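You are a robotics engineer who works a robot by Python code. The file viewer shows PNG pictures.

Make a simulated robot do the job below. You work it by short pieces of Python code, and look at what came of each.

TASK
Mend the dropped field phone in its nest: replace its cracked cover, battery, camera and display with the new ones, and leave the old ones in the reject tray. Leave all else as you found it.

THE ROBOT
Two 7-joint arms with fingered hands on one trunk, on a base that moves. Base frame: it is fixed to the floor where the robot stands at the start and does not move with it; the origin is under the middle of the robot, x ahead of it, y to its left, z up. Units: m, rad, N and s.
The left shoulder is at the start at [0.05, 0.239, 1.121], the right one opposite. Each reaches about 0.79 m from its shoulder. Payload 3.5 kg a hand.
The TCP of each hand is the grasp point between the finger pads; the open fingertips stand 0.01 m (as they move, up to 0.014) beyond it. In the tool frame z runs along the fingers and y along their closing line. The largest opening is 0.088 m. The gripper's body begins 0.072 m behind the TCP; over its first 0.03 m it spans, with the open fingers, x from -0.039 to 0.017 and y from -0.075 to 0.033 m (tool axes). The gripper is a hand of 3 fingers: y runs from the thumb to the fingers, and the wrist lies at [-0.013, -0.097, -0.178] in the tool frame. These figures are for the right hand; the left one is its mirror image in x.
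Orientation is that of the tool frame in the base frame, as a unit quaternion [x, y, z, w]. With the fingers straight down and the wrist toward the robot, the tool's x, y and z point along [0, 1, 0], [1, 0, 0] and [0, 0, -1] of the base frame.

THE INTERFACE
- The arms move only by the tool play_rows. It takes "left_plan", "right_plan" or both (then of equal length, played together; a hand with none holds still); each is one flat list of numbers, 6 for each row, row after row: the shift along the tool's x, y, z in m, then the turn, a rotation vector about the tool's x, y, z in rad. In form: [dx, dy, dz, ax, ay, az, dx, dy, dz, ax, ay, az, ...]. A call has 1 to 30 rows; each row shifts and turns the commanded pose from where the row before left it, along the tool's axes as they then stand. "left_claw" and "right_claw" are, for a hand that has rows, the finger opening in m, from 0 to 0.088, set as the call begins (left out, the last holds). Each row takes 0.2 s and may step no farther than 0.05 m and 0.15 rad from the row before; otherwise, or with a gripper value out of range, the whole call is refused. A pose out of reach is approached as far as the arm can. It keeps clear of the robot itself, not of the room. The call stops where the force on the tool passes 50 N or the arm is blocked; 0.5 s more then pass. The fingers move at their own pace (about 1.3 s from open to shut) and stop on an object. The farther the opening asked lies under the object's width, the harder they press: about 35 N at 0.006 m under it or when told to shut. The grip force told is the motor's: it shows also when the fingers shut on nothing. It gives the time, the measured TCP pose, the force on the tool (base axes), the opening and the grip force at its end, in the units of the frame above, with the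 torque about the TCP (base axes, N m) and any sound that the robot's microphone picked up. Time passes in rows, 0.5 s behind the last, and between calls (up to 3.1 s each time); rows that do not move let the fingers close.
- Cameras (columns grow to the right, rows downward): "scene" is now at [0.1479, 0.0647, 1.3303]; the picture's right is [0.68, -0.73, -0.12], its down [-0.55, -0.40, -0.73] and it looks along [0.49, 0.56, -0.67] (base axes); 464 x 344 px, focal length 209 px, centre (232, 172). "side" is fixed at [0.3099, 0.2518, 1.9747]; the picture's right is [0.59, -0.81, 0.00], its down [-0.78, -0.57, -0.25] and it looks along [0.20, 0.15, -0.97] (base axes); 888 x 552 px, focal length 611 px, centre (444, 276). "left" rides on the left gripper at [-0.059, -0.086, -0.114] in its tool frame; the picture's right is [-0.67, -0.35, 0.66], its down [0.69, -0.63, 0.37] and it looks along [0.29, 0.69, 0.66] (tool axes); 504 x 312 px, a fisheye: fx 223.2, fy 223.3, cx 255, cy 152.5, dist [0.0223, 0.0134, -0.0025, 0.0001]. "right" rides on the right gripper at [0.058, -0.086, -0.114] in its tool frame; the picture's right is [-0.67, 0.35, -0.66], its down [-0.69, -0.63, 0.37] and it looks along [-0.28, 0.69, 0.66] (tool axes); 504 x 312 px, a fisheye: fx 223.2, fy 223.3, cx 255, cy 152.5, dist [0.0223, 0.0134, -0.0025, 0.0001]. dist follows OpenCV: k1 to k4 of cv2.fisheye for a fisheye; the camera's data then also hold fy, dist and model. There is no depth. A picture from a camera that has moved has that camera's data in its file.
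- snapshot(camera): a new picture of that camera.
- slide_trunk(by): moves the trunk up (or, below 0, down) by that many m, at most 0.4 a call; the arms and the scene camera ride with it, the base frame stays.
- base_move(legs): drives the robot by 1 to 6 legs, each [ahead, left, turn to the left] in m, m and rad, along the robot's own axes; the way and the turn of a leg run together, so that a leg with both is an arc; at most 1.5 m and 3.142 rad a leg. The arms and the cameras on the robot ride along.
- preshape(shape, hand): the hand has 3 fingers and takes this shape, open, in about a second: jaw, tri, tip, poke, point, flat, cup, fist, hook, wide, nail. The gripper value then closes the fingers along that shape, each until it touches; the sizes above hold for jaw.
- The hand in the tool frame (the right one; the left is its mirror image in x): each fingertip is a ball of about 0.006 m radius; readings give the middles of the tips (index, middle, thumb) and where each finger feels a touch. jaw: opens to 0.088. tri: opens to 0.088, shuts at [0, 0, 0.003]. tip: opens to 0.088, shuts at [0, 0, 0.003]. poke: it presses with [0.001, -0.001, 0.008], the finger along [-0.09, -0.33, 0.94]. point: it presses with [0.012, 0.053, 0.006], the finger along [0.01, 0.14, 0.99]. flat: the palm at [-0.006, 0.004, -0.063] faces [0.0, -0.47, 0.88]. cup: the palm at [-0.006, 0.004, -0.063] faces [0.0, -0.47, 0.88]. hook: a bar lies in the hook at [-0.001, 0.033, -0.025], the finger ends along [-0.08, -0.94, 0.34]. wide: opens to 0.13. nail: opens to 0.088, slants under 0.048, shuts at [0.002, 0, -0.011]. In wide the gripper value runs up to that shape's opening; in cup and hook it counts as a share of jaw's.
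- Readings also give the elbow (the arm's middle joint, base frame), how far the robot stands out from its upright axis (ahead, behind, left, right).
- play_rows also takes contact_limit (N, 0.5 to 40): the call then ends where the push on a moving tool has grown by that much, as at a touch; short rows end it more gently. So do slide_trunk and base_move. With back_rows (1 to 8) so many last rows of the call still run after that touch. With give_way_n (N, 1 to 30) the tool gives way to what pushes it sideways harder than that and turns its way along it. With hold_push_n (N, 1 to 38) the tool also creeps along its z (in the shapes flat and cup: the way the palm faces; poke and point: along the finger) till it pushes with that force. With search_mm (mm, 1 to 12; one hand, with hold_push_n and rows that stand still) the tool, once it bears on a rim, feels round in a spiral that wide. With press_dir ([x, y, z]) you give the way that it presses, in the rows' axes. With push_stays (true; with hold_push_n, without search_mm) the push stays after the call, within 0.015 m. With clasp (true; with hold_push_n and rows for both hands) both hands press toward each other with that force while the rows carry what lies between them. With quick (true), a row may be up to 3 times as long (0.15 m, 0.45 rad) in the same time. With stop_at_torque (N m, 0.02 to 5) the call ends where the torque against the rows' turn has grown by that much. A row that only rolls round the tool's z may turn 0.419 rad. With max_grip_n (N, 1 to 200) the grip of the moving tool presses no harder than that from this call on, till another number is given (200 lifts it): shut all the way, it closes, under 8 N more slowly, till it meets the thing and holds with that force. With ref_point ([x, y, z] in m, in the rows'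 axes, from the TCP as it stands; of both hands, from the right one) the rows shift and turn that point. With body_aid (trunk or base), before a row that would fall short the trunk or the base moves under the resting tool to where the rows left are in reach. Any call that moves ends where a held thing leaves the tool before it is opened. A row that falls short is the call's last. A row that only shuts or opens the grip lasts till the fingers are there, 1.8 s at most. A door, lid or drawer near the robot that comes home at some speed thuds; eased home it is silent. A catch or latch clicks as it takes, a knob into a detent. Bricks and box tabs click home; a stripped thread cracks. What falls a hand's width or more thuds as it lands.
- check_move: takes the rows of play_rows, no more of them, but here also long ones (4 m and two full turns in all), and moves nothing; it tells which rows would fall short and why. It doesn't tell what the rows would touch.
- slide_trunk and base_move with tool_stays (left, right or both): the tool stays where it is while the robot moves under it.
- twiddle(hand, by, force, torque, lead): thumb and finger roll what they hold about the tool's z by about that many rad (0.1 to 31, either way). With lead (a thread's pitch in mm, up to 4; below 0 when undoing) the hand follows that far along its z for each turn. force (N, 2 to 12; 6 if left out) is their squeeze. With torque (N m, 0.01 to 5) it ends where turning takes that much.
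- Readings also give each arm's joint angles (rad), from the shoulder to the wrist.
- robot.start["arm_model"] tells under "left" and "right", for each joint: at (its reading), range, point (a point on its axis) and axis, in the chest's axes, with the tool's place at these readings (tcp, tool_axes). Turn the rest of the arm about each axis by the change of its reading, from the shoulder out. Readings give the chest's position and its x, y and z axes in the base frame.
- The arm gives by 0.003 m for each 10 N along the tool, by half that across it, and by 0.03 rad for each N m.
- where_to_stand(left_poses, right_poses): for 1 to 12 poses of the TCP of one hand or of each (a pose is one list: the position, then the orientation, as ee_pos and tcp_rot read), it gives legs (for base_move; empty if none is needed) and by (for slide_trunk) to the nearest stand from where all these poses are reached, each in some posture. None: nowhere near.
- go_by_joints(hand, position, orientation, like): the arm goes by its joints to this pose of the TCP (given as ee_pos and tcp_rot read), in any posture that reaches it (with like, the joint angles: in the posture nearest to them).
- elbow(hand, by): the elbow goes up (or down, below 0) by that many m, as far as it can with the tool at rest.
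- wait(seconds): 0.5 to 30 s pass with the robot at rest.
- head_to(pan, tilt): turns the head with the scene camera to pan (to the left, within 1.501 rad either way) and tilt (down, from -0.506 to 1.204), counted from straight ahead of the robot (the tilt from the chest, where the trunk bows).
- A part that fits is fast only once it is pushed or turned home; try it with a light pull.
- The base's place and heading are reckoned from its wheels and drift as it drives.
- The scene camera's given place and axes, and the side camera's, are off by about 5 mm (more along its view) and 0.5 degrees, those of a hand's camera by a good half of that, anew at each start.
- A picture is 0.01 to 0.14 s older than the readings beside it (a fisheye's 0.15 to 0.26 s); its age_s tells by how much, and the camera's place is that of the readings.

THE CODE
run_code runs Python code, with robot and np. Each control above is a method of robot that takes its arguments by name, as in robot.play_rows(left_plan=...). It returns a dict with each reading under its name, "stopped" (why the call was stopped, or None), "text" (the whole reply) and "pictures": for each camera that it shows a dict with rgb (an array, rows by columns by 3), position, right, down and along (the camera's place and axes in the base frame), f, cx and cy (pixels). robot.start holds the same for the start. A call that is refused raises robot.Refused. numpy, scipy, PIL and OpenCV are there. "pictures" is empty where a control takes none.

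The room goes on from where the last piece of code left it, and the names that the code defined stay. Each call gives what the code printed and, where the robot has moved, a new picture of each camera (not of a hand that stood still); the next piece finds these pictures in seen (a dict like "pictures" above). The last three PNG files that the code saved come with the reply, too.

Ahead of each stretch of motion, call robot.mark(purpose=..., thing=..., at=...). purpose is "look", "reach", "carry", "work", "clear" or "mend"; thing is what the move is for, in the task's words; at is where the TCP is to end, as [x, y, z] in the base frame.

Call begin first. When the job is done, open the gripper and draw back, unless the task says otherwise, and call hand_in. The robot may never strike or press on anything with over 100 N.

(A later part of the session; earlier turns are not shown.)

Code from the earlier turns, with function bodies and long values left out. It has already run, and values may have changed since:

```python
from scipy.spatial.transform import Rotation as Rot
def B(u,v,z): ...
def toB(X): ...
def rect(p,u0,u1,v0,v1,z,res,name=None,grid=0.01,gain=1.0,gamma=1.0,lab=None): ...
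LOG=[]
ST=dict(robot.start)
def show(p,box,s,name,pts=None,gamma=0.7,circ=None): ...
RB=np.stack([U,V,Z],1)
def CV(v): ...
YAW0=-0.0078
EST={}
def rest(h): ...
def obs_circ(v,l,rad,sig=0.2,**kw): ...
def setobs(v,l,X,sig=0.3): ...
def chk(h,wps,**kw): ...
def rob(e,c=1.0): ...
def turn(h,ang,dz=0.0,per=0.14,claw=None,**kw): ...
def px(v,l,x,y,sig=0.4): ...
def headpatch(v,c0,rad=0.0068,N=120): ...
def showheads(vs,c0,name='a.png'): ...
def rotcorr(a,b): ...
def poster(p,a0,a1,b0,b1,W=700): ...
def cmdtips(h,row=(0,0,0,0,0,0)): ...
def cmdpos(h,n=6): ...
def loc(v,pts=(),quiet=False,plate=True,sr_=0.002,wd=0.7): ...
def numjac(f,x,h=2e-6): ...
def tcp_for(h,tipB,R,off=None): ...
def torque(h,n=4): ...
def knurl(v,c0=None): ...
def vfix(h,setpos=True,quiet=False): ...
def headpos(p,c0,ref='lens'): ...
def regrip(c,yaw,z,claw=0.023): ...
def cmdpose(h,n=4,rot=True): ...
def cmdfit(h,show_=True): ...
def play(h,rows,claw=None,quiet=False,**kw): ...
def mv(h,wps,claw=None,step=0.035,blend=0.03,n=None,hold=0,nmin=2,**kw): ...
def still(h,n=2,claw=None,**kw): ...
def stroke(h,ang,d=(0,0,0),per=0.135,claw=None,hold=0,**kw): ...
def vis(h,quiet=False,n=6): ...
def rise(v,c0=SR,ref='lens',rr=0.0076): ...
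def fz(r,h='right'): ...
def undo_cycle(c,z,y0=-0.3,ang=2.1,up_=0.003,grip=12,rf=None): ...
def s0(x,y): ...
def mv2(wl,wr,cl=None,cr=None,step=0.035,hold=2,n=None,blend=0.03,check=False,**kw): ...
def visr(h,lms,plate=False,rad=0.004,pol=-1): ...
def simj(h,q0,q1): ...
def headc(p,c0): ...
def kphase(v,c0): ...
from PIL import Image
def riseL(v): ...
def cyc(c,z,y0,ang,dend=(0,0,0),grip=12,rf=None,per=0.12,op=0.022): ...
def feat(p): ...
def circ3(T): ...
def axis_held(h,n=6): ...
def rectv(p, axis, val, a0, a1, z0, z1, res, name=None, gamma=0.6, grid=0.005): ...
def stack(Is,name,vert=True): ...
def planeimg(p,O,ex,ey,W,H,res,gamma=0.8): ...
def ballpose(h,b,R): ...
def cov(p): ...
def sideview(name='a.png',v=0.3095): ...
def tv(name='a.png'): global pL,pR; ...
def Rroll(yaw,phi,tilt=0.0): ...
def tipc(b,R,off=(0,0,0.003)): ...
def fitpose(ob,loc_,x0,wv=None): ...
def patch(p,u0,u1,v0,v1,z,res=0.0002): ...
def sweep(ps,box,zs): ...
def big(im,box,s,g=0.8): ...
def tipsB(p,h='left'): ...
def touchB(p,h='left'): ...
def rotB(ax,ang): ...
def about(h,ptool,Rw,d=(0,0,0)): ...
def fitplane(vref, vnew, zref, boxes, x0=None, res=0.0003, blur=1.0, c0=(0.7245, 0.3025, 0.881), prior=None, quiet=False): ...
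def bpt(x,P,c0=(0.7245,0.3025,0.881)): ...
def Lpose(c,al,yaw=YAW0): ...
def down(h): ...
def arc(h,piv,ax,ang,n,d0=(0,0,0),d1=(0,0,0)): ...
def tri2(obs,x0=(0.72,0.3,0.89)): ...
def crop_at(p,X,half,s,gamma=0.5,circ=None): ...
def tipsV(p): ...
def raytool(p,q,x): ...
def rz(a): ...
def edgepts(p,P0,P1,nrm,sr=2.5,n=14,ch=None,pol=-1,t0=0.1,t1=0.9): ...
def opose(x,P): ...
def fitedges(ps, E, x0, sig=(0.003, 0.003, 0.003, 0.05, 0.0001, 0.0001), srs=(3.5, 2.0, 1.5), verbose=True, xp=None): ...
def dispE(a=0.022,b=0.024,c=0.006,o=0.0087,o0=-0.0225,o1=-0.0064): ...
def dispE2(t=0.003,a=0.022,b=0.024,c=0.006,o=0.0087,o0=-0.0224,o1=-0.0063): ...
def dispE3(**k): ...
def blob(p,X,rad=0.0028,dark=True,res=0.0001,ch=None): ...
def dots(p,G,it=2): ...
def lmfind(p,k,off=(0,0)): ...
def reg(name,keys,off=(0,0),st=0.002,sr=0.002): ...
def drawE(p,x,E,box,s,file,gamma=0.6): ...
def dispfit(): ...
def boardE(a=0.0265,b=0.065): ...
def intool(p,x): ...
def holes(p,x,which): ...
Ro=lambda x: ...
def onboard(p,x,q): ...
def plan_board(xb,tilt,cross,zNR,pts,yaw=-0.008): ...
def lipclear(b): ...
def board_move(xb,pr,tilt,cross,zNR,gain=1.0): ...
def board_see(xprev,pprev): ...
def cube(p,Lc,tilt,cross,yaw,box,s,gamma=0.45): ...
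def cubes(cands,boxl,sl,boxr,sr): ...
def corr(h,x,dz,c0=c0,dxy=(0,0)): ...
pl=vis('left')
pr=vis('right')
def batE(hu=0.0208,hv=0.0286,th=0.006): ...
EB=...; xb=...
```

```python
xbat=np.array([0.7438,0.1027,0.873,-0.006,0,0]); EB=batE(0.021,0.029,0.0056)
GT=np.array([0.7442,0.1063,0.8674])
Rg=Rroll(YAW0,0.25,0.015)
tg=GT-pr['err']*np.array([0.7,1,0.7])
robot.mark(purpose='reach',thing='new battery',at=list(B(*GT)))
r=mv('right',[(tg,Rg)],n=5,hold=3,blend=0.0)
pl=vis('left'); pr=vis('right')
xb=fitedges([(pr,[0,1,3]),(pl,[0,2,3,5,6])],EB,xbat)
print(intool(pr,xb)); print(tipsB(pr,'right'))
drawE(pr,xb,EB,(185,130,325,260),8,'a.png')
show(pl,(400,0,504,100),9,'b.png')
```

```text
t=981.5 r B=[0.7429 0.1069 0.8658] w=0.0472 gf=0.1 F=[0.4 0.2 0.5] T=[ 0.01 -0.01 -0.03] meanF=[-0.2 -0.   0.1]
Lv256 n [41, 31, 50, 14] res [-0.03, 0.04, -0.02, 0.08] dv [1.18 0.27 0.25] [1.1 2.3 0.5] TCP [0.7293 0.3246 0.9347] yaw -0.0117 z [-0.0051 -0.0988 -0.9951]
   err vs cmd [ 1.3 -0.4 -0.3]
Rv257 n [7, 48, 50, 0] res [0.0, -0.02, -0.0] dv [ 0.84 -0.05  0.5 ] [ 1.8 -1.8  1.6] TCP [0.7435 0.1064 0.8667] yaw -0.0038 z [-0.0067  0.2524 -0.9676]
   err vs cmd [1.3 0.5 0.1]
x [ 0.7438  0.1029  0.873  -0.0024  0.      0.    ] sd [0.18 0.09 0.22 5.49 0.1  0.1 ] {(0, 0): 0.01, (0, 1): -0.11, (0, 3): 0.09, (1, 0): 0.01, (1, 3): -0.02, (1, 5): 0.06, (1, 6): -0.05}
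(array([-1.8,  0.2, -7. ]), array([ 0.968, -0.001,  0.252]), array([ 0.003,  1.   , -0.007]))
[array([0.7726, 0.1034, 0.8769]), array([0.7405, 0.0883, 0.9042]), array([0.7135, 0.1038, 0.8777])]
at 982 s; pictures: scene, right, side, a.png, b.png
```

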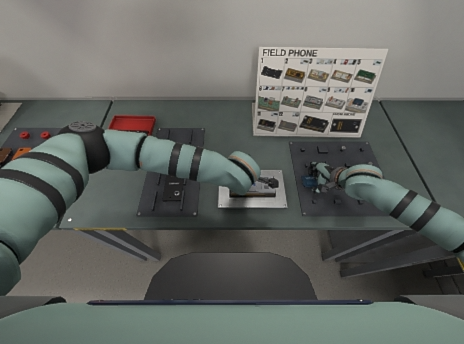

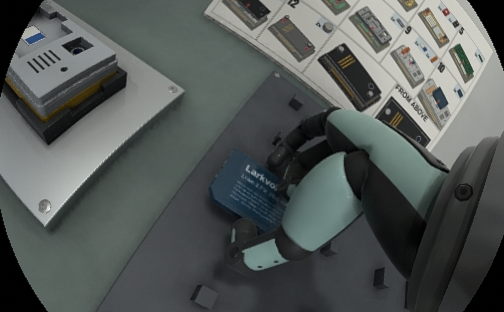

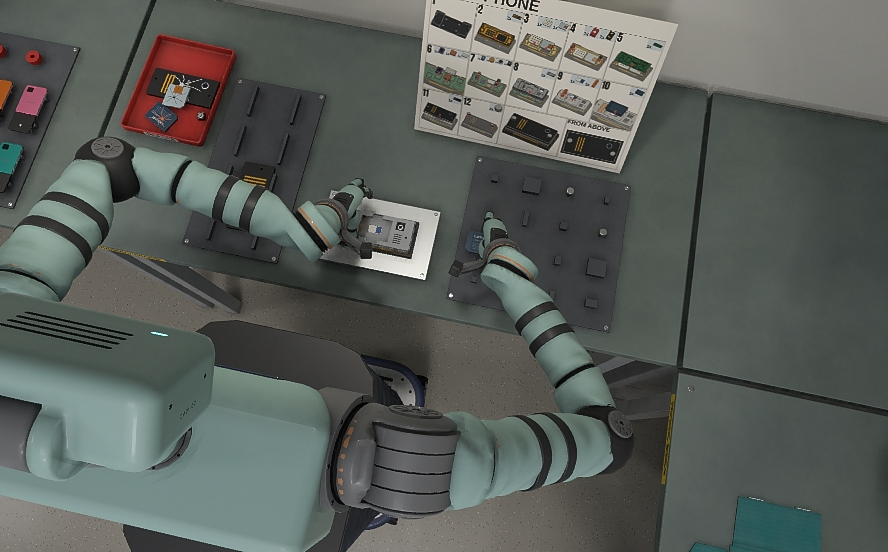

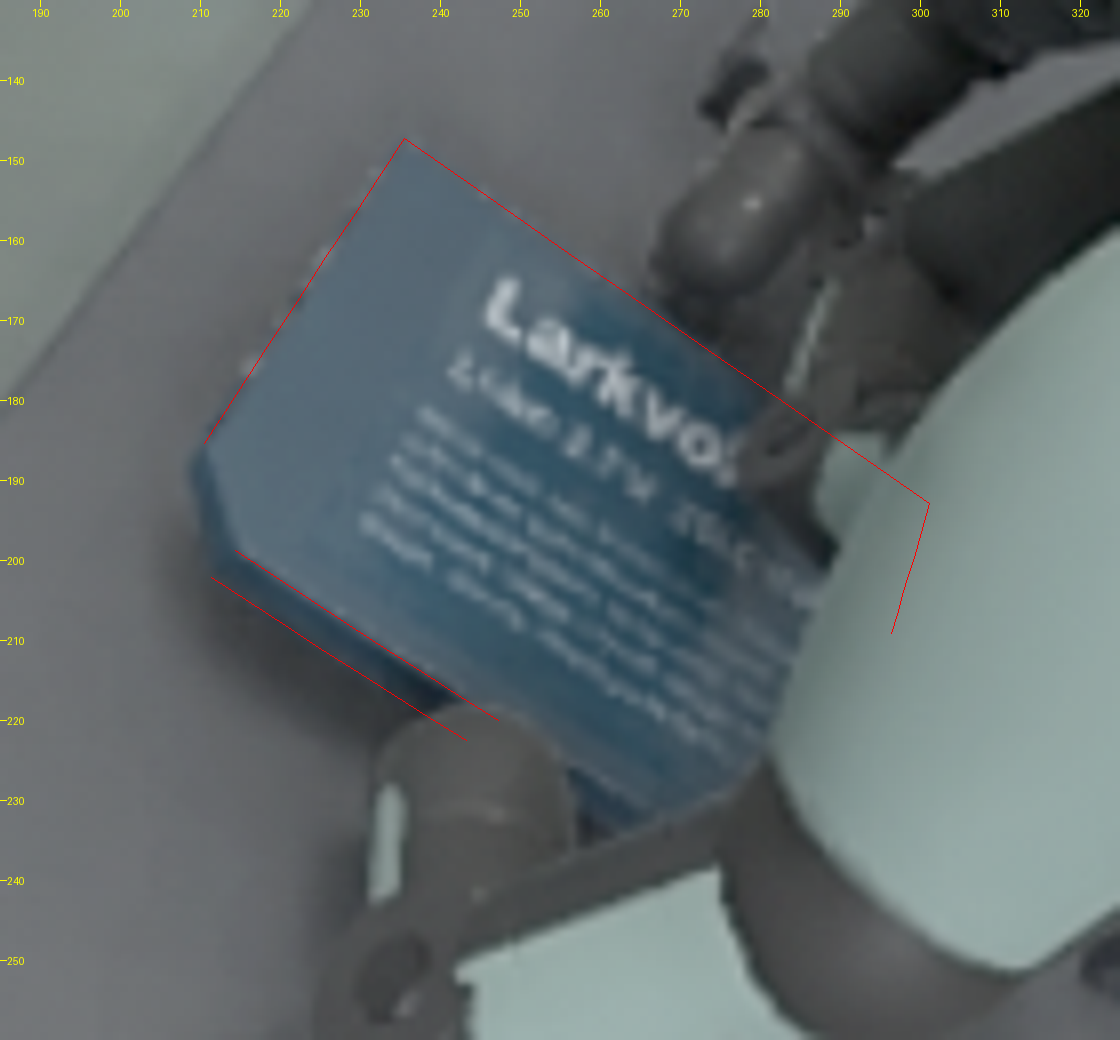

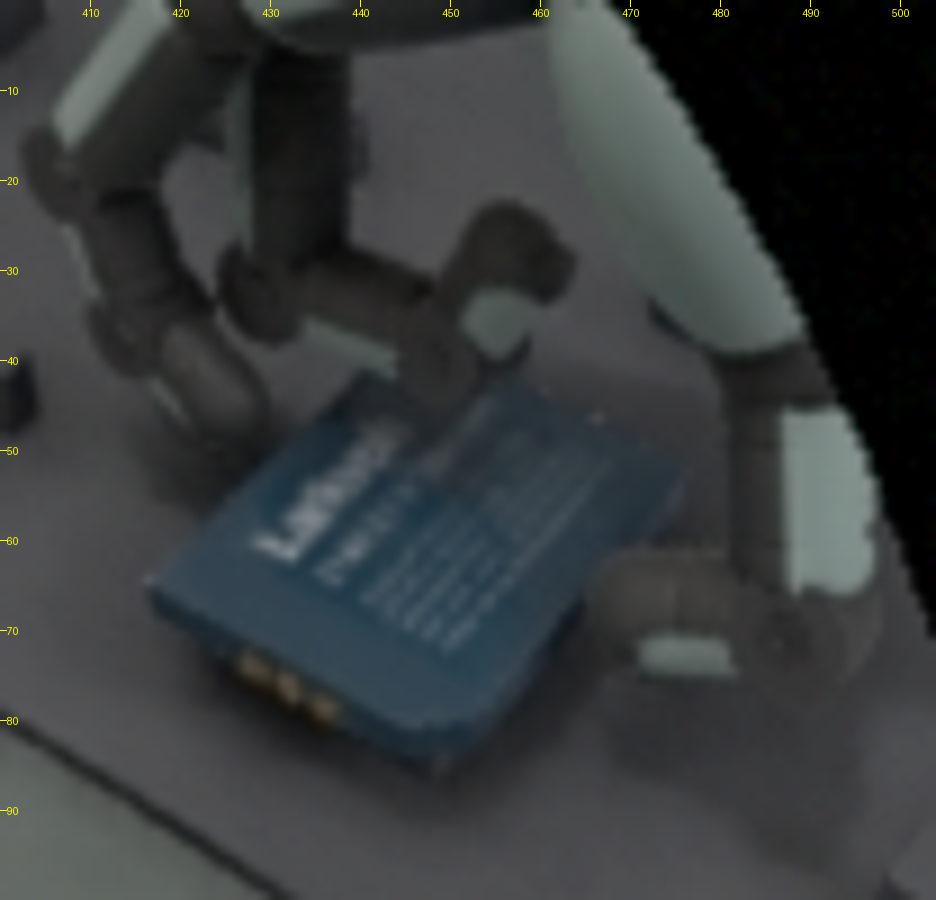

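```python
p,R=EST['right']
robot.mark(purpose='reach',thing='new battery',at=list(B(*GT)))
r=mv('right',[(p+np.array([0.0007,0,0.0007]),R)],n=2,hold=0,blend=0.0)
r=still('right',5,claw=0.026,max_grip_n=7)
cmdfit('right')
pl=vis('left'); pr=vis('right')
xb=fitedges([(pr,[0,1,3]),(pl,[0,2,3,5,6])],EB,xbat,sig=(0.003,0.003,0.003,0.05,0.05,0.05))
print(intool(pr,xb)); print(tipsB(pr,'right'), touchB(pr,'right'))
drawE(pr,xb,EB,(185,130,325,260),8,'a.png')
show(pl,(400,0,504,100),9,'b.png')
```

```text
t=982.2 r B=[0.7434 0.1078 0.8661] w=0.0472 gf=0.0 F=[ 0.4 -0.2 -0.4] T=[-0.03  0.03  0.02]
t=984.2 r B=[0.7434 0.1076 0.8665] w=0.0358 gf=7.2 F=[-0.1 -0.9  1.2] T=[-0.03  0.    0.02] meanF=[-0.  -0.1  0.7]
    right_touch: [[-0.0017, 0.0194, -0.0048], -, [-0.0028, -0.0223, -0.0052]] tips [[0.0013, 0.0234, -0.0103], [-0.0079, -0.0033, -0.0479], [0.0013, -0.0261, -0.0111]]
 cmd right [0.7431 0.1062 0.8672] yaw -0.0071 z [-0.0123  0.2471 -0.9689] rms 0.23
Lv258 n [41, 31, 50, 14] res [-0.02, 0.04, -0.02, 0.05] dv [1.18 0.29 0.24] [1.3 2.2 0.4] TCP [0.7292 0.3245 0.9347] yaw -0.0118 z [-0.0049 -0.0986 -0.9951]
   err vs cmd [ 1.2 -0.5 -0.3]
Rv259 n [7, 49, 50, 0] res [0.0, -0.03, 0.0] dv [ 0.75 -0.36  0.37] [ 2.8 -2.1  1.3] TCP [0.7445 0.1071 0.8677] yaw -0.0036 z [-0.0065  0.2519 -0.9677]
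   err vs cmd [1.4 0.9 0.5]
x [ 0.7439  0.1031  0.8725  0.0098  0.0175 -0.0025] sd [0.2  0.09 0.3  6.25 8.19 6.19] {(0, 0): -0.13, (0, 1): 0.02, (0, 3): 0.14, (1, 0): 0.11, (1, 2): 0.25, (1, 3): -0.24, (1, 5): -0.07, (1, 6): -0.07}
(array([-2.6, -0.5, -5.6]), array([ 0.972, -0.014,  0.235]), array([ 0.015,  1.   , -0.007]))
[array([0.7679, 0.1056, 0.8778]), array([0.7414, 0.0874, 0.9121]), array([0.7184, 0.1056, 0.8789])] [array([0.7639, 0.1041, 0.8717]), None, array([0.7222, 0.1031, 0.8722])]
at 984 s; pictures: scene, right, side, a.png, b.png
```

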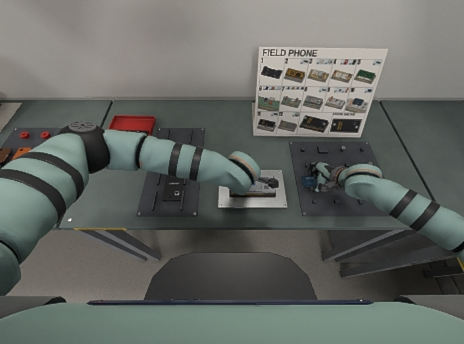

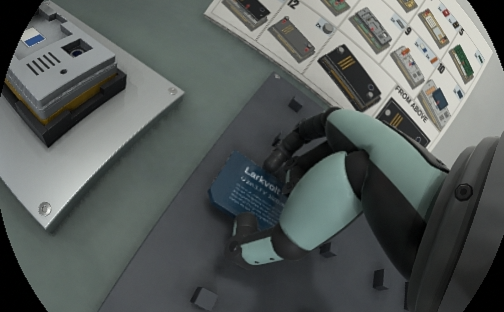

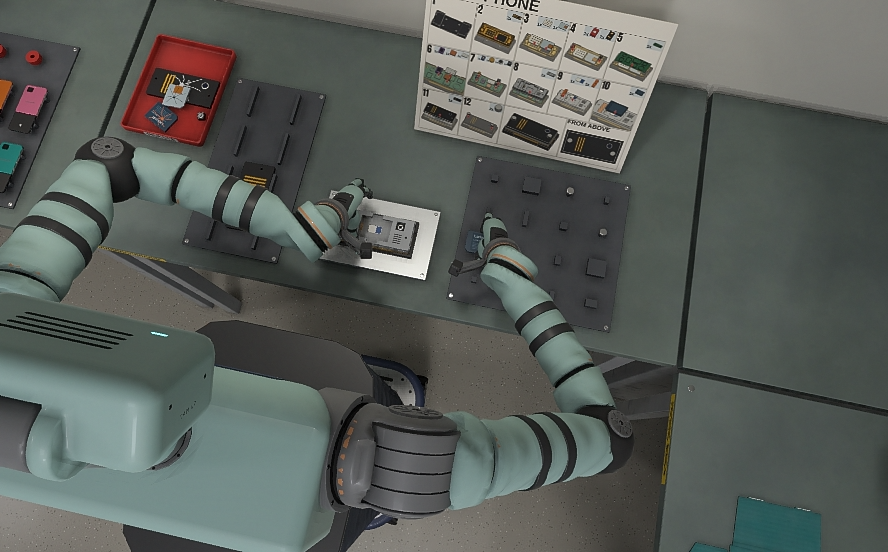

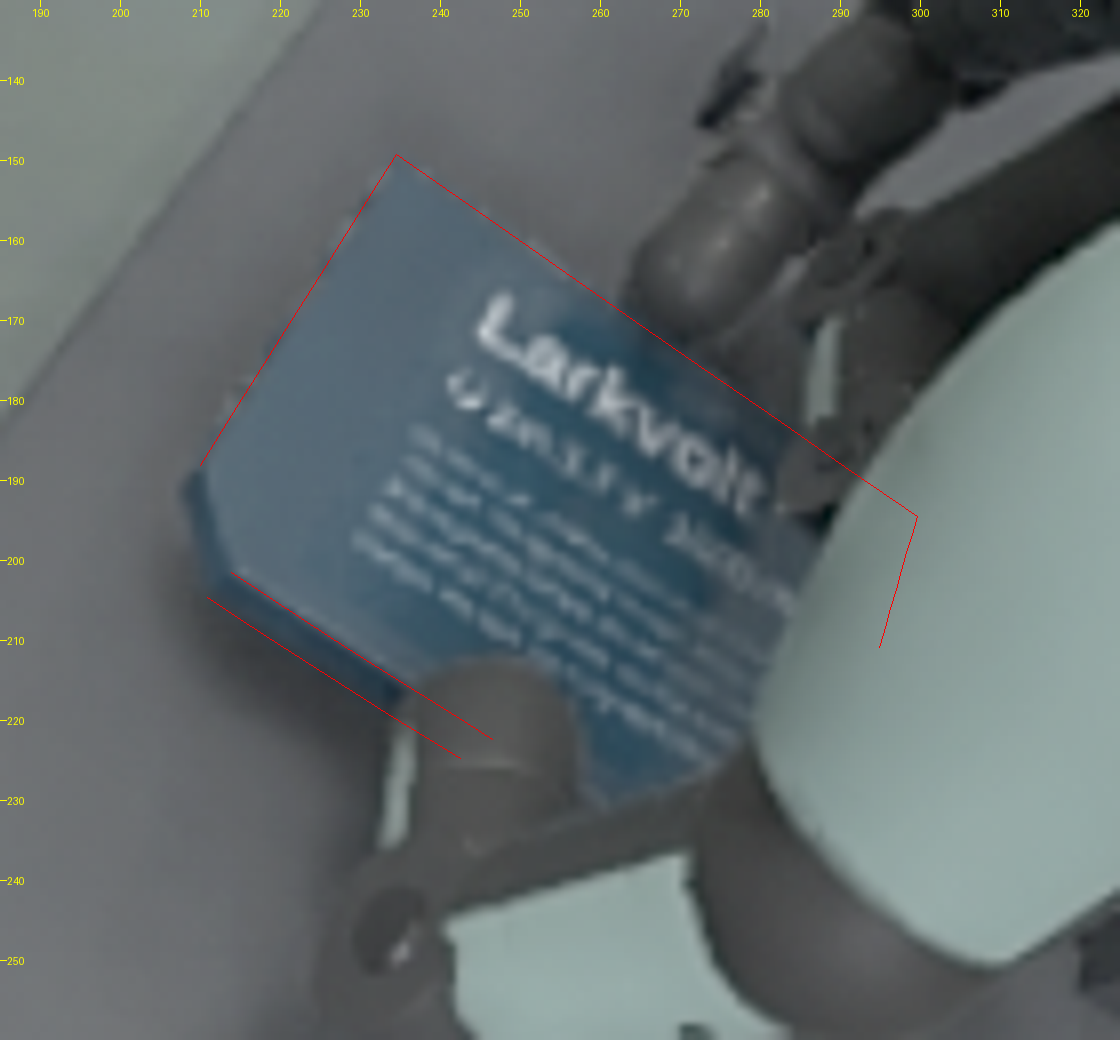

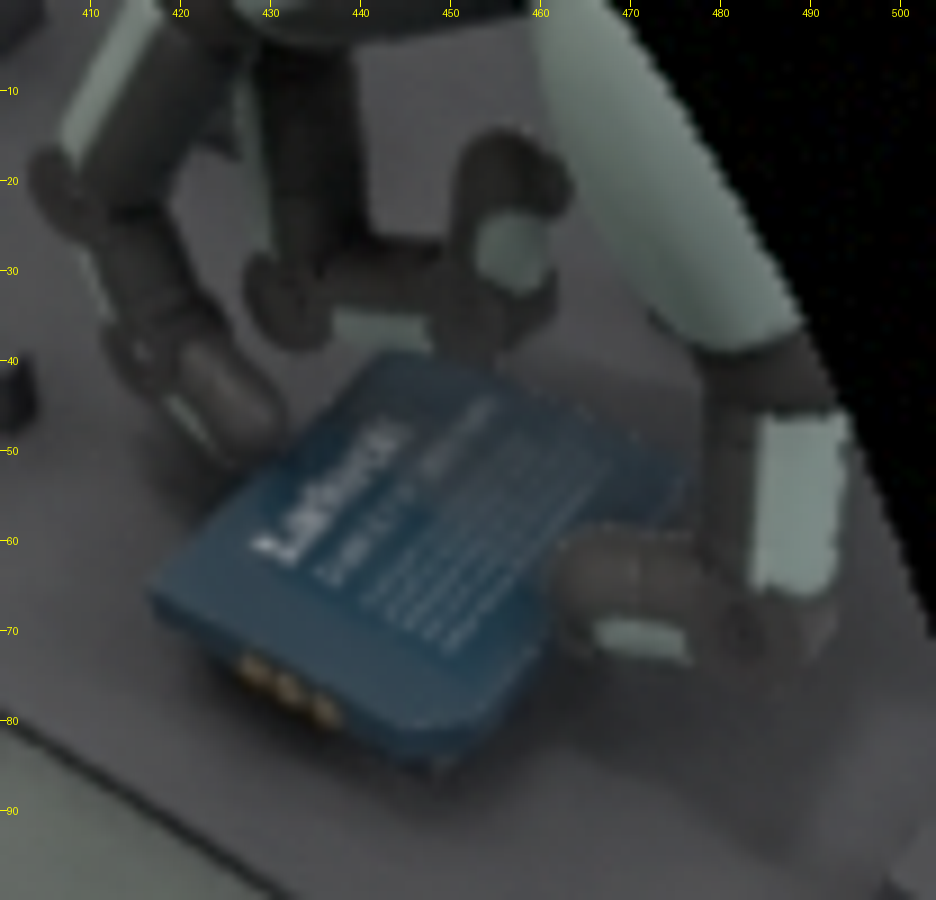

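```python
prg=pr
p,R=EST['right']
robot.mark(purpose='carry',thing='new battery',at=list(B(0.7254,0.3075,0.905)))
r=mv('right',[(p+np.array([0,0,0.006]),R)],n=3,hold=3,blend=0.0)
pl=vis('left'); pr=vis('right')
x0=xb.copy(); x0[:3]+=toB(pr['tp']-prg['tp'])
xb2=fitedges([(pr,[0,1,3]),(pl,[0,2,3,5,6])],EB,x0,sig=(0.003,0.003,0.003,0.05,0.1,0.05))
print(intool(pr,xb2))
show(prg,(185,130,325,260),5,'a.png'); A=Image.open('a.png').copy(); show(pr,(185,130,325,260),5,'a.png'); stack([A,Image.open('a.png').copy()],'a.png',vert=False)
show(pl,(400,0,504,100),9,'b.png')
```

```text
t=985.5 r B=[0.7419 0.1074 0.8734] w=0.0358 gf=7.2 F=[ 0.   0.1 -0.6] T=[-0.03 -0.02  0.02] meanF=[-0.6 -0.  -0.5]
    right_touch: [[-0.003, 0.0213, -0.0047], -, [-0.0027, -0.0218, -0.0056]] tips [[0.0013, 0.0234, -0.0103], [-0.0083, -0.002, -0.0493], [0.0013, -0.0261, -0.0111]]
Lv260 n [41, 31, 50, 14] res [-0.03, 0.05, -0.03, 0.08] dv [1.21 0.34 0.25] [1.2 2.2 0.6] TCP [0.7294 0.3246 0.9347] yaw -0.0117 z [-0.0049 -0.0986 -0.9951]
   err vs cmd [ 1.4 -0.4 -0.3]
Rv261 n [9, 50, 50, 0] res [-0.01, -0.0, 0.02] dv [ 0.41 -0.14 -0.47] [ 1.3 -1.7  2. ] TCP [0.7434 0.1071 0.873 ] yaw -0.0045 z [-0.0058  0.2513 -0.9678]
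   err vs cmd [ 0.3  0.9 -0.1]
x [ 0.7426  0.1033  0.8781 -0.0028 -0.0123  0.0079] sd [0.19 0.09 0.29 6.12 7.85 5.91] {(0, 0): -0.02, (0, 1): -0.0, (0, 3): 0.01, (1, 0): 0.12, (1, 2): -0.28, (1, 3): 0.0, (1, 5): 0.01, (1, 6): -0.12}
(array([-2.4, -0.7, -5.8]), array([ 0.965, -0.002,  0.263]), array([0.001, 1.   , 0.001]))
at 986 s; pictures: scene, right, side, a.png, b.png
```

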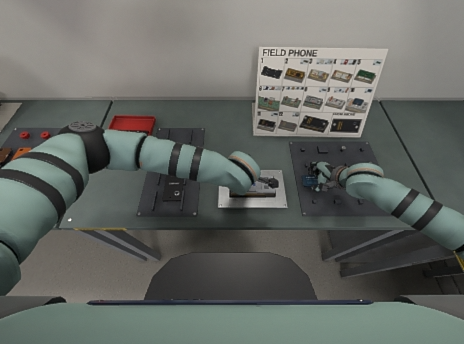

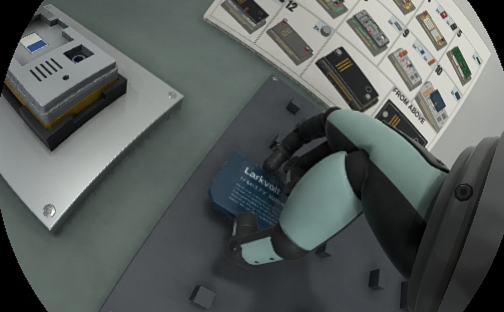

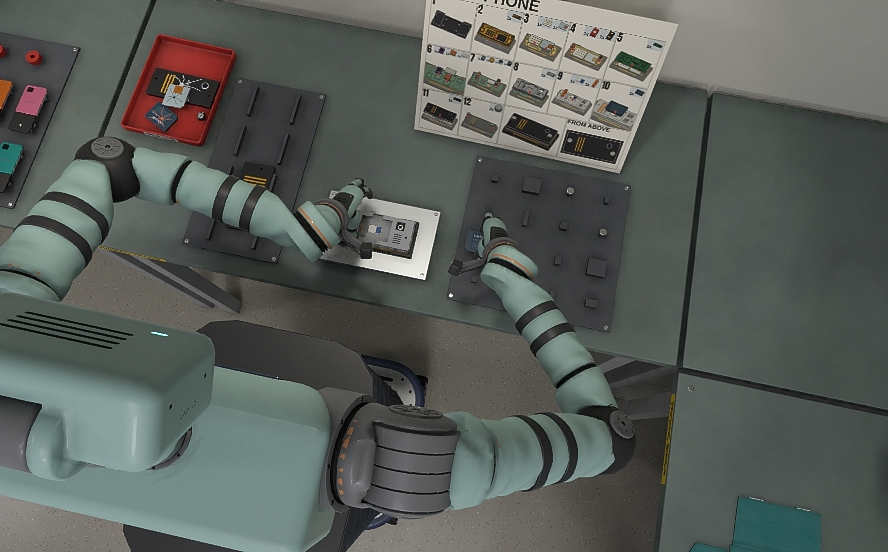

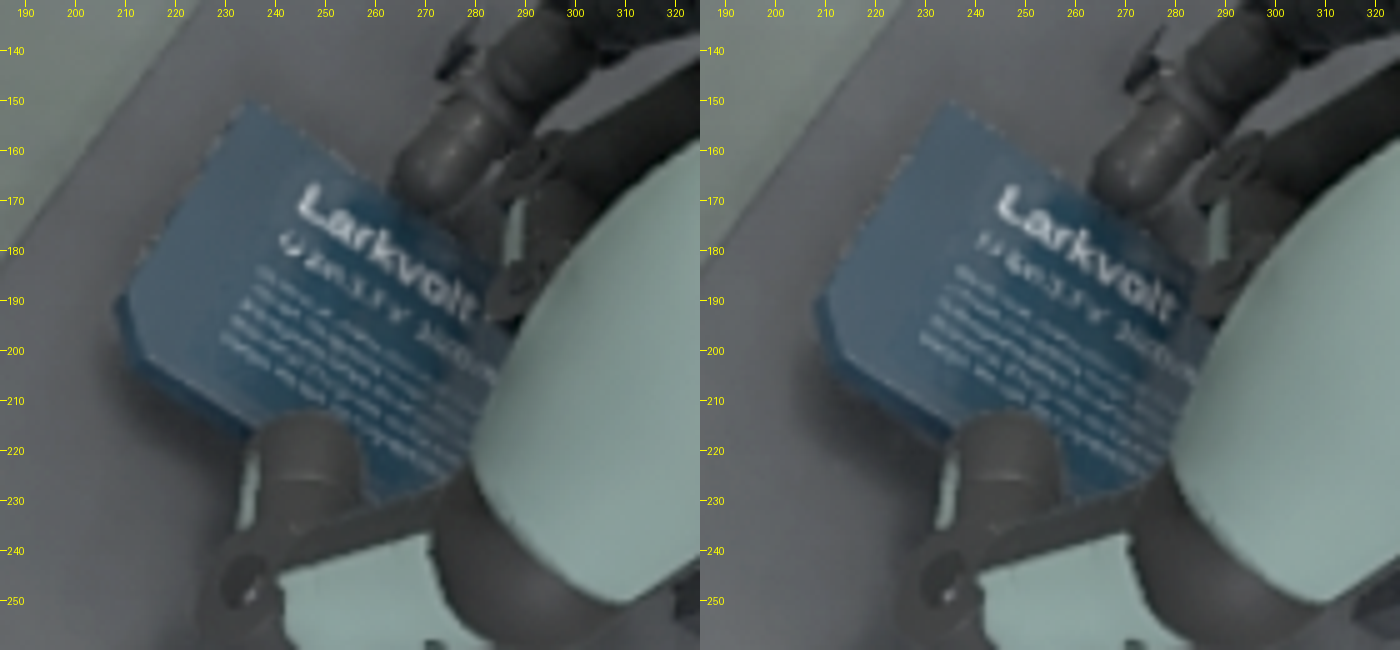

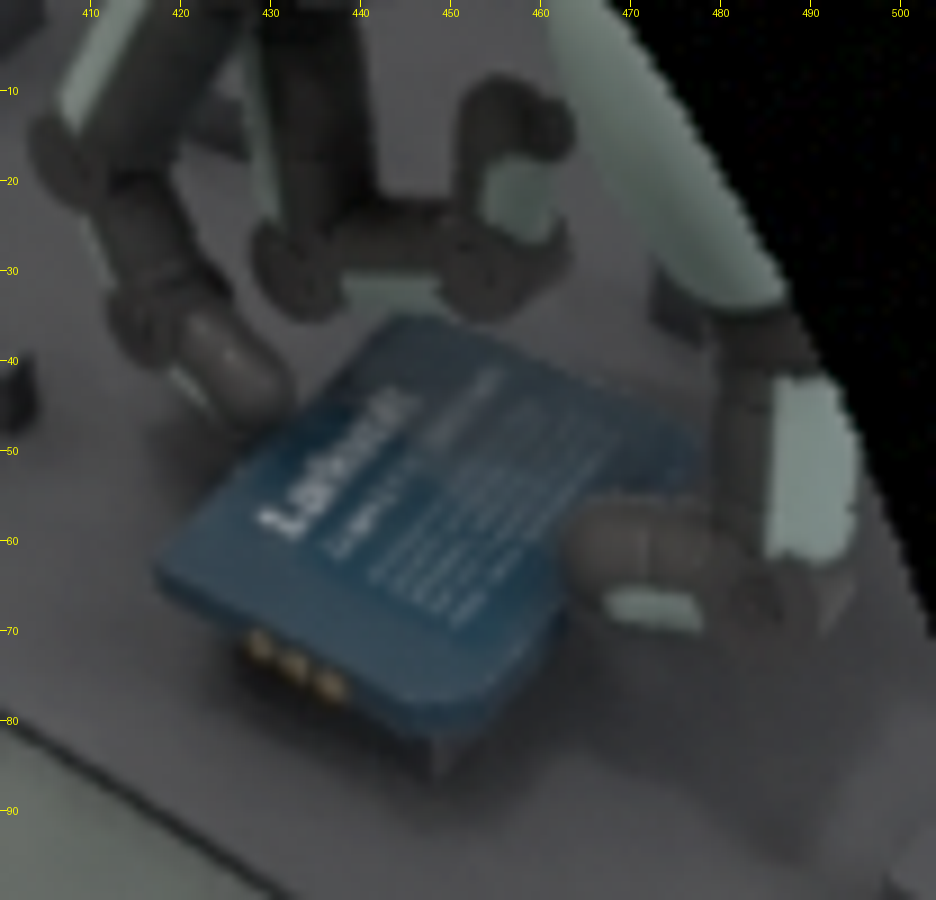

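```python
p,R=EST['right']
wr=[(np.array([0.738,0.135,0.905]),R),(np.array([0.7258,0.29,0.906]),R),(np.array([0.7258,0.3070,0.9005]),R)]
wl=[(np.array([0.74,0.43,0.925]),Rroll(YAW0,-0.35))]
mv2(wl,wr,check=True,blend=0.02,step=0.02)
robot.mark(purpose='carry',thing='new battery',at=list(B(*wr[-1][0])))
r=mv2(wl,wr,blend=0.02,step=0.02,hold=3)
prq=pr
pl=vis('left'); pr=vis('right')
Rq=RB.T@pr['tR']@prq['tR'].T@RB
x0=xb2.copy(); x0[:3]=toB(pr['tp'])+Rq@(xb2[:3]-toB(prq['tp']))
print(x0)
drawE(pr,x0,EB,(165,110,325,270),6,'a.png')
drawE(pl,x0,EB,(290,60,450,200),7,'b.png')
```

```text
every row is in reach
left fingertips at the last pose, as now bent (base frame): [[0.541, 0.708, 0.923], [0.536, 0.72, 0.919], [0.459, 0.677, 0.922]]
right fingertips at the last pose, as now bent (base frame): [[0.558, 0.586, 0.91], [0.543, 0.559, 0.946], [0.513, 0.566, 0.911]]
t=989.6 stop=None
 left B=[0.7409 0.4312 0.9258] w=0.0762 gf=0.1 F=[-0.  -0.1 -0.1] T=[ 0.01  0.02 -0.02]
 right B=[0.7266 0.308  0.9   ] w=0.0357 gf=7.1 F=[-0.4 -0.6 -0.4] T=[0.01 0.01 0.  ]
  > right_touch: [[-0.0034, 0.0208, -0.0047], -, [-0.0025, -0.0211, -0.0051]]
Lv262 n [44, 38, 16, 50] res [-0.03, 0.05, -0.17, 0.03] dv [1.38 0.51 0.09] [-1.3  1.1 -1.2] TCP [0.7422 0.4314 0.9252] yaw -0.0140 z [-0.0079 -0.34   -0.9404]
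   err vs cmd [2.2 1.4 0.2]
Rv263 n [28, 21, 22, 50] res [0.03, -0.02, 0.08, -0.01] dv [ 0.48  0.45 -0.97] [ 1.5  0.  -0.7] TCP [0.7271 0.3084 0.899 ] yaw -0.0074 z [-0.0113  0.2496 -0.9682]
   err vs cmd [ 1.3  1.4 -1.5]
[ 0.7264  0.3046  0.9041 -0.0028 -0.0123  0.0079]
at 990 s; pictures: scene, right, left, side, a.png, b.png
```

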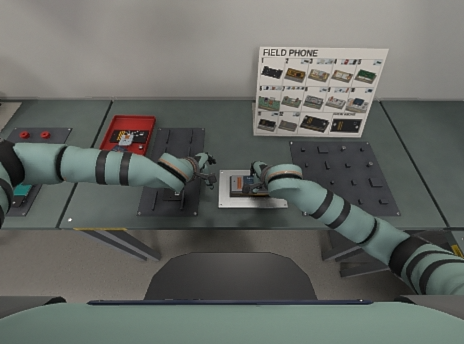

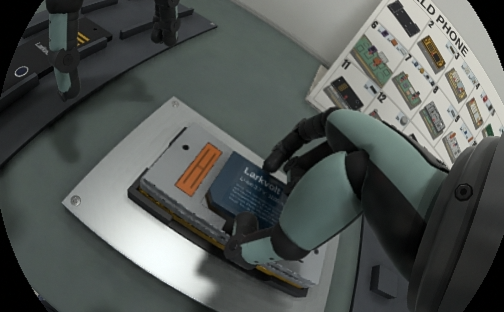

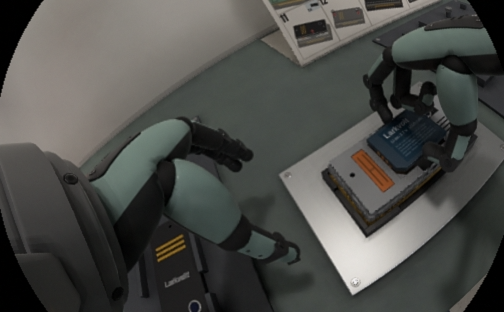

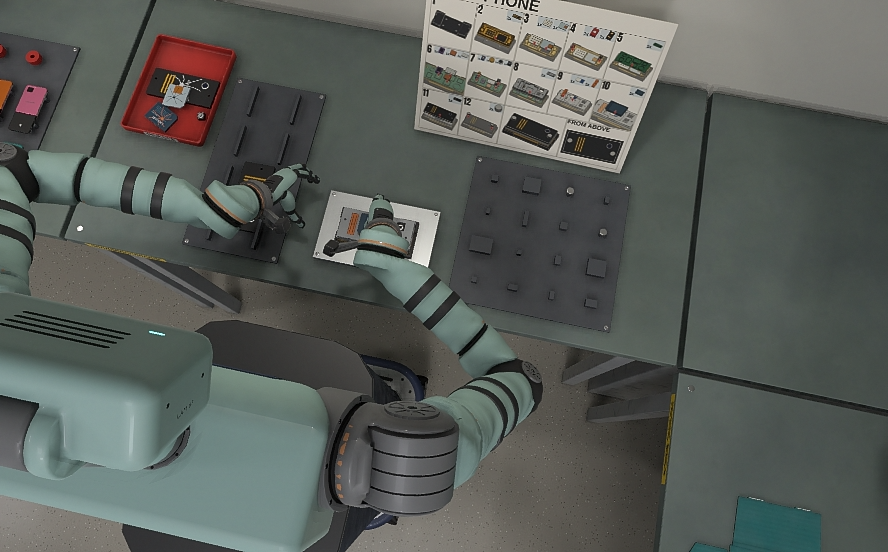

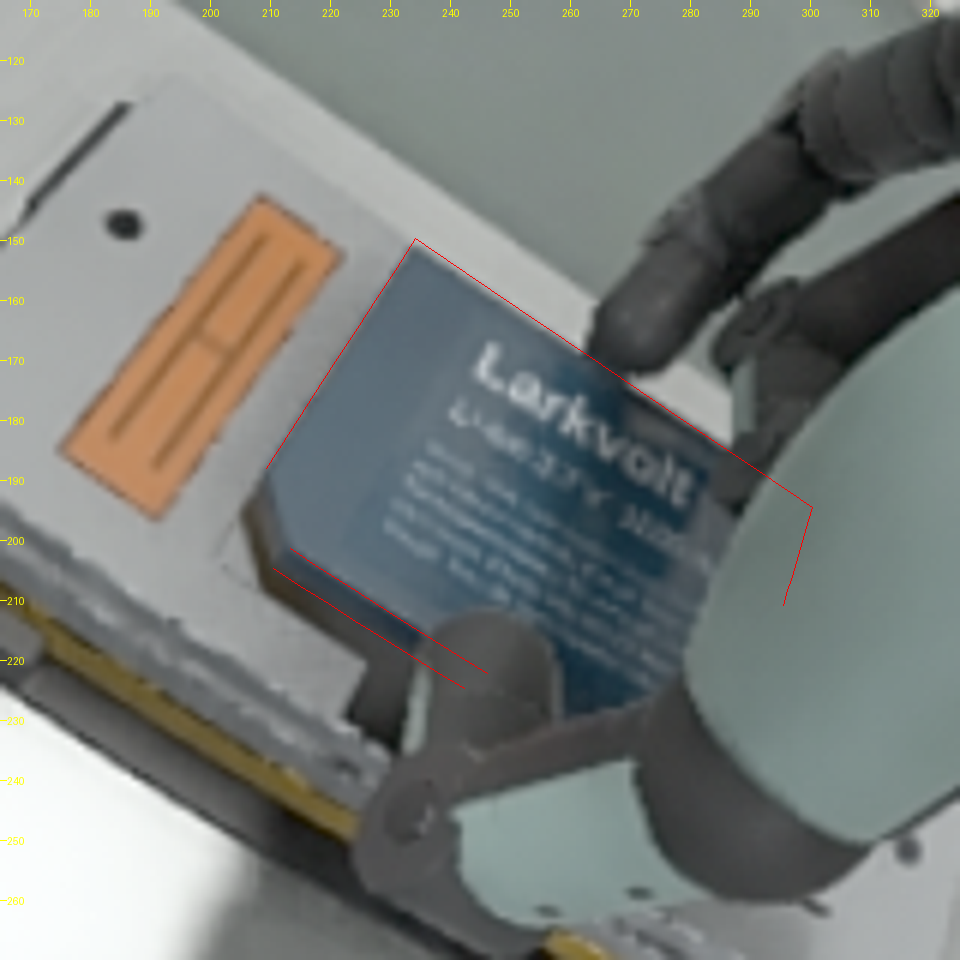

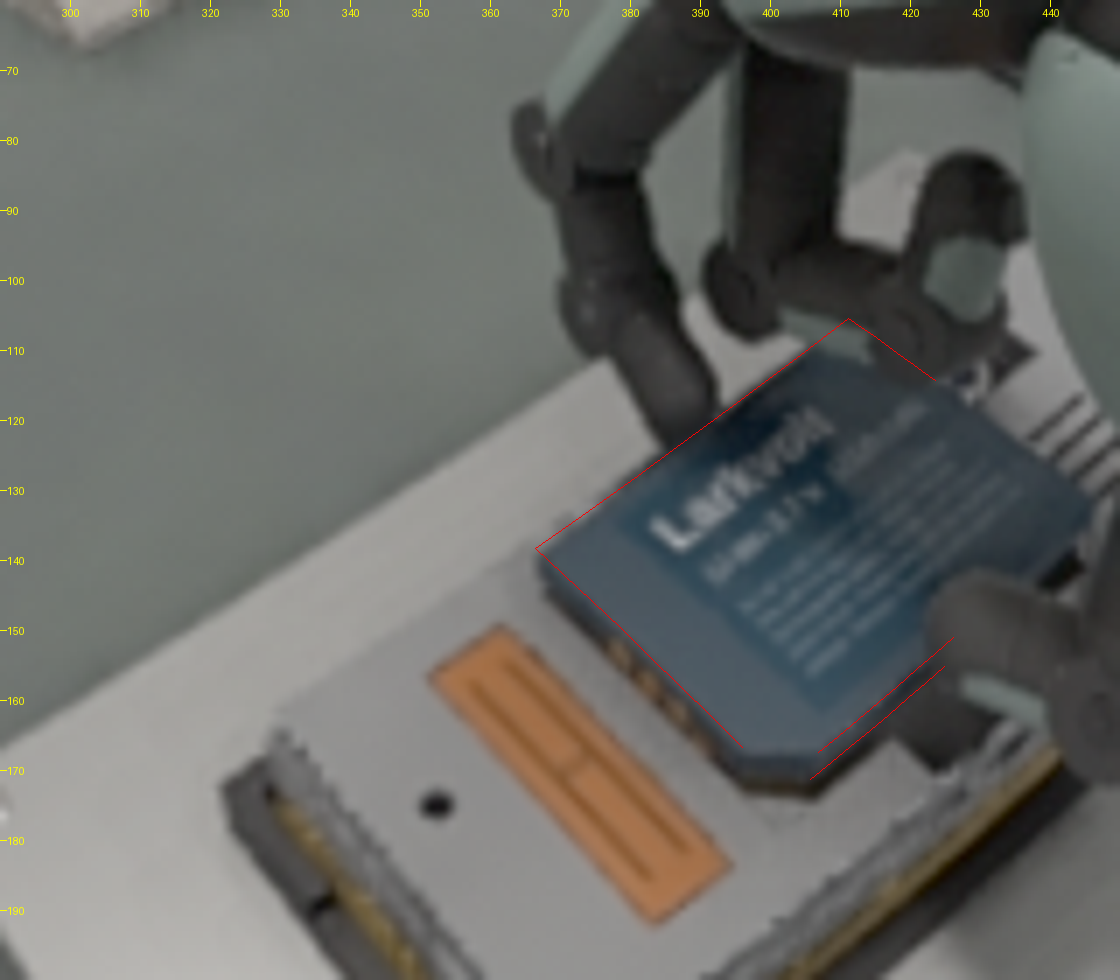

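```python
G=None
EBg=[((0.021,-0.029,0),(0.021,0.029,0),(1,0,0),G,1,0.58,0.95),   #0 far top, left part
     ((0.021,-0.029,0),(0.021,0.029,0),(1,0,0),G,1,0.15,0.38),    #1 far top, right part
     ((-0.015,0.029,0),(0.021,0.029,0),(0,1,0),(-1,0,1),-1,0.3,0.92),      #2 left top (right cam)
     ((-0.021,0.0,0),(-0.021,0.023,0),(-1,0,0),G,-1,0.3,0.92), #3 near top
     ((-0.015,0.029,0),(0.021,0.029,0),(0,1,0),G,-1,0.03,0.22),  #4
     ((-0.015,0.029,0),(0.021,0.029,0),(0,1,0),G,-1,0.7,0.92),   #5
     ((-0.021,-0.029,0),(0.021,-0.029,0),(0,-1,0),G,1,0.12,0.55)] #6 right top (left cam)
xh=fitedges([(pr,[0,1,2,3]),(pl,[0,1,3,4,5,6])],EBg,x0,sig=(0.003,0.003,0.003,0.05,0.1,0.05))
print(intool(pr,xh))
# frame model from the clear views
pa=CV('Lv254'); pb=CV('Rv255')
def wellE(hu=0.0214,hv=0.0293,a=(0.0358,0.0488,-0.022,0.0222)):
    RB_=(1,0,-1)
    return [((hu,-hv,0),(hu,-0.01,0),(1,0,0),G,1,0.15,0.85),((hu,0.01,0),(hu,hv,0),(1,0,0),G,1,0.15,0.85),   #0,1 far
            ((-hu,-hv,0),(-hu,-0.01,0),(-1,0,0),G,1,0.1,0.6),((-hu,0.01,0),(-hu,hv-0.006,0),(-1,0,0),G,1,0.15,0.85), #2,3 near
            ((-hu,-hv,0),(hu,-hv,0),(0,-1,0),G,1,0.1,0.9),((-hu+0.006,hv,0),(hu,hv,0),(0,1,0),G,1,0.1,0.9),  #4 right,5 left
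            ((a[2],a[0],0),(a[3],a[0],0),(0,-1,0),RB_,-1,0.35,0.9),((a[2],a[1],0),(a[3],a[1],0),(0,1,0),RB_,-1,0.45,0.9), #6,7 antenna sides
            ((a[3],a[0],0),(a[3],a[1],0),(1,0,0),RB_,-1,0.2,0.8),((a[2],a[0],0),(a[2],a[1],0),(-1,0,0),RB_,-1,0.2,0.8)] #8 far, 9 near
EW=wellE()
xw0=np.array([0.7254,0.3038,0.8943,-0.0078,0,0])
xw=fitedges([(pa,[0,1,2,3,4,5,6,7,8]),(pb,[0,1,2,4,8])],EW,xw0)
xw1=fitedges([(pr,[3,6,7,8,9]),(pl,[3,6,7,8,9])],EW,xw)
drawE(pr,xw1,EW,(165,110,325,270),6,'a.png')
drawE(pl,xh,EBg,(330,80,470,200),7,'b.png')
```

```text
x [ 0.7269  0.3044  0.9037  0.0029 -0.0389  0.0118] sd [0.16 0.1  0.21 5.53 6.16 5.19] {(0, 0): 0.0, (0, 1): 0.01, (0, 2): 0.12, (0, 3): 0.15, (1, 0): -0.88, (1, 1): -0.06, (1, 3): -0.23, (1, 4): -0.14, (1, 5): 0.05, (1, 6): 0.02}
(array([-2.7, -0.3, -5.5]), array([ 0.958, -0.01 ,  0.287]), array([0.01 , 1.   , 0.001]))
x [ 0.725   0.3035  0.8944 -0.0076  0.      0.    ] sd [0.11 0.08 0.13 3.25 0.1  0.1 ] {(0, 0): 0.05, (0, 1): -0.2, (0, 2): 0.11, (0, 3): 0.6, (0, 4): -0.12, (0, 5): -0.33, (0, 6): 0.45, (0, 7): 0.48, (0, 8): 0.68, (1, 0): 0.11, (1, 1): -0.32, (1, 2): -0.07, (1, 4): -0.03, (1, 8): 0.61}
x [ 0.7259  0.3034  0.8929 -0.0175  0.      0.    ] sd [0.2  0.09 0.25 6.02 0.1  0.1 ] {(0, 3): 0.05, (0, 6): 0.91, (0, 7): 0.12, (0, 8): 0.15, (0, 9): 1.24, (1, 3): -0.11, (1, 6): 0.02, (1, 7): 0.75, (1, 8): 0.33, (1, 9): 0.62}
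at 990 s; pictures: a.png, b.png
```

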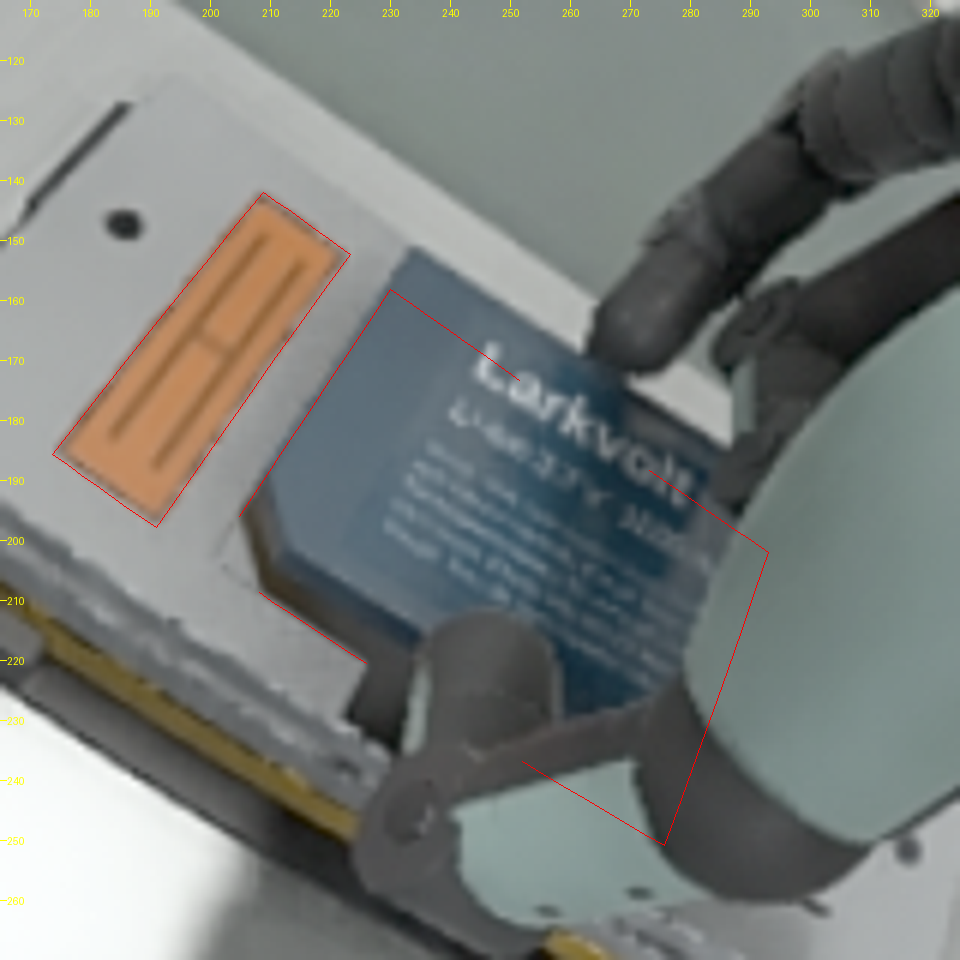

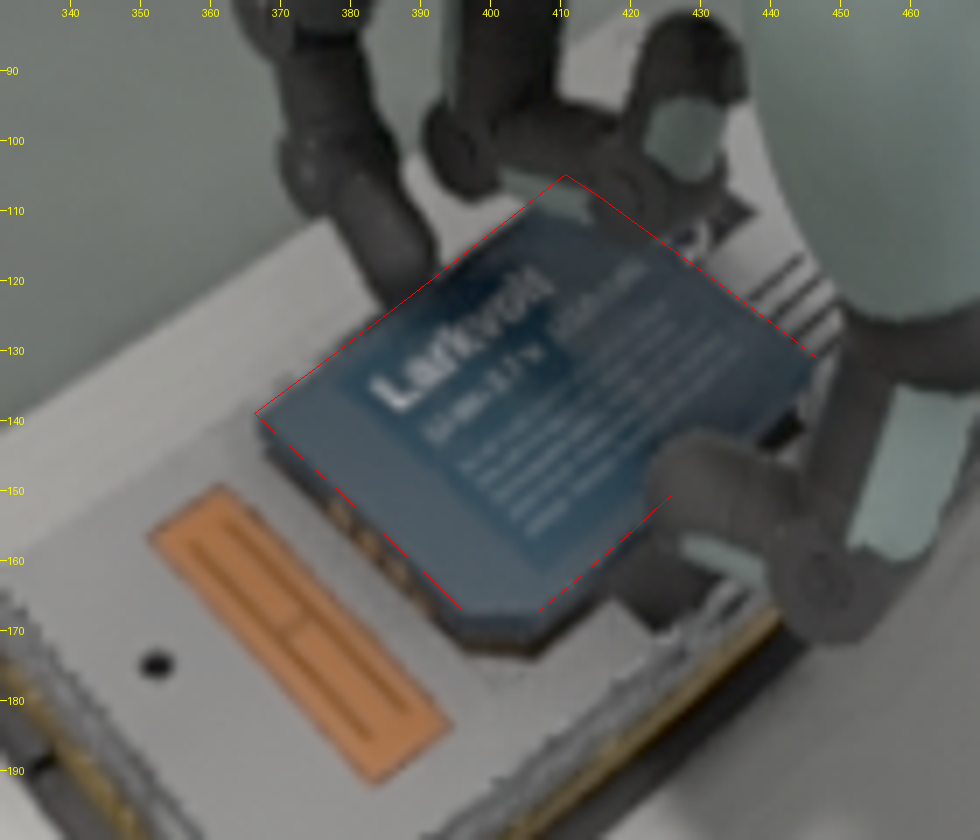

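```python
def corr2(h,x,xt):
    p,R=EST[h]; Rb=Ro(xt)@Ro(x).T
    return (Rb@(p-x[:3])+xt[:3], RB@Rb@RB.T@R)
xt=np.array([0.7253,0.3035,0.9008,-0.009,-0.008,0.004])
tg=corr2('right',xh,xt)
robot.mark(purpose='carry',thing='new battery',at=list(B(*tg[0])))
r=mv('right',[tg],n=2,hold=3,blend=0.0)
pl=vis('left'); pr=vis('right')
EBg[0]=EBg[0][:5]+(0.62,0.95)
xh=fitedges([(pr,[0,1,2,3]),(pl,[1,3,4,5,6])],EBg,xt,sig=(0.003,0.003,0.003,0.05,0.1,0.05))
print(intool(pr,xh))
EW=wellE(a=(0.0362,0.0484,-0.0214,0.0217))
xw1=fitedges([(pr,[3,6,7,8,9]),(pl,[6,7,8,9])],EW,xw)
show(pr,(165,110,325,270),6,'a.png')
show(pl,(330,80,470,200),7,'b.png')
```

```text
t=990.6 r B=[0.7252 0.3058 0.8979] w=0.0357 gf=7.2 F=[ 0.3 -0.5 -0.5] T=[-0.02  0.02 -0.01] meanF=[-0.1  0.2 -0.5]
    right_touch: [[-0.0036, 0.0209, -0.0049], -, [-0.0024, -0.0207, -0.0044]] tips [[0.0013, 0.0234, -0.0103], [-0.0083, -0.002, -0.0493], [0.0005, -0.0252, -0.0111]]
Lv264 n [45, 40, 19, 50] res [-0.03, 0.06, -0.11, 0.02] dv [ 1.21 -0.34 -0.25] [-1.6  1.  -1.2] TCP [0.7421 0.4306 0.9247] yaw -0.0140 z [-0.008  -0.3404 -0.9403]
   err vs cmd [ 2.1  0.6 -0.3]
Rv265 n [29, 22, 23, 50] res [0.03, -0.1, 0.06, -0.01] dv [-0.25  0.15 -0.14] [ 1.2 -0.6  0.4] TCP [0.7248 0.3064 0.8971] yaw -0.0193 z [-0.0049  0.2798 -0.9601]
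   err vs cmd [ 0.6  0.3 -0.6]
x [ 0.7244  0.3023  0.9017 -0.0157 -0.0111  0.012 ] sd [0.16 0.11 0.21 5.96 6.1  5.69] {(0, 0): -0.03, (0, 1): -0.71, (0, 2): 0.1, (0, 3): 0.14, (1, 1): 0.11, (1, 3): -0.24, (1, 4): -0.19, (1, 5): -0.13, (1, 6): 0.01}
(array([-2.6, -0.4, -5.6]), array([ 0.957, -0.004,  0.291]), array([0.003, 1.   , 0.002]))
x [ 0.7255  0.3034  0.8939 -0.0131  0.      0.    ] sd [0.22 0.07 0.22 5.66 0.1  0.1 ] {(0, 3): -0.1, (0, 6): 0.12, (0, 7): -0.0, (0, 8): 0.66, (0, 9): 0.4, (1, 6): -0.02, (1, 7): 0.14, (1, 8): 0.79, (1, 9): 0.2}
at 991 s; pictures: scene, side, a.png, b.png
```

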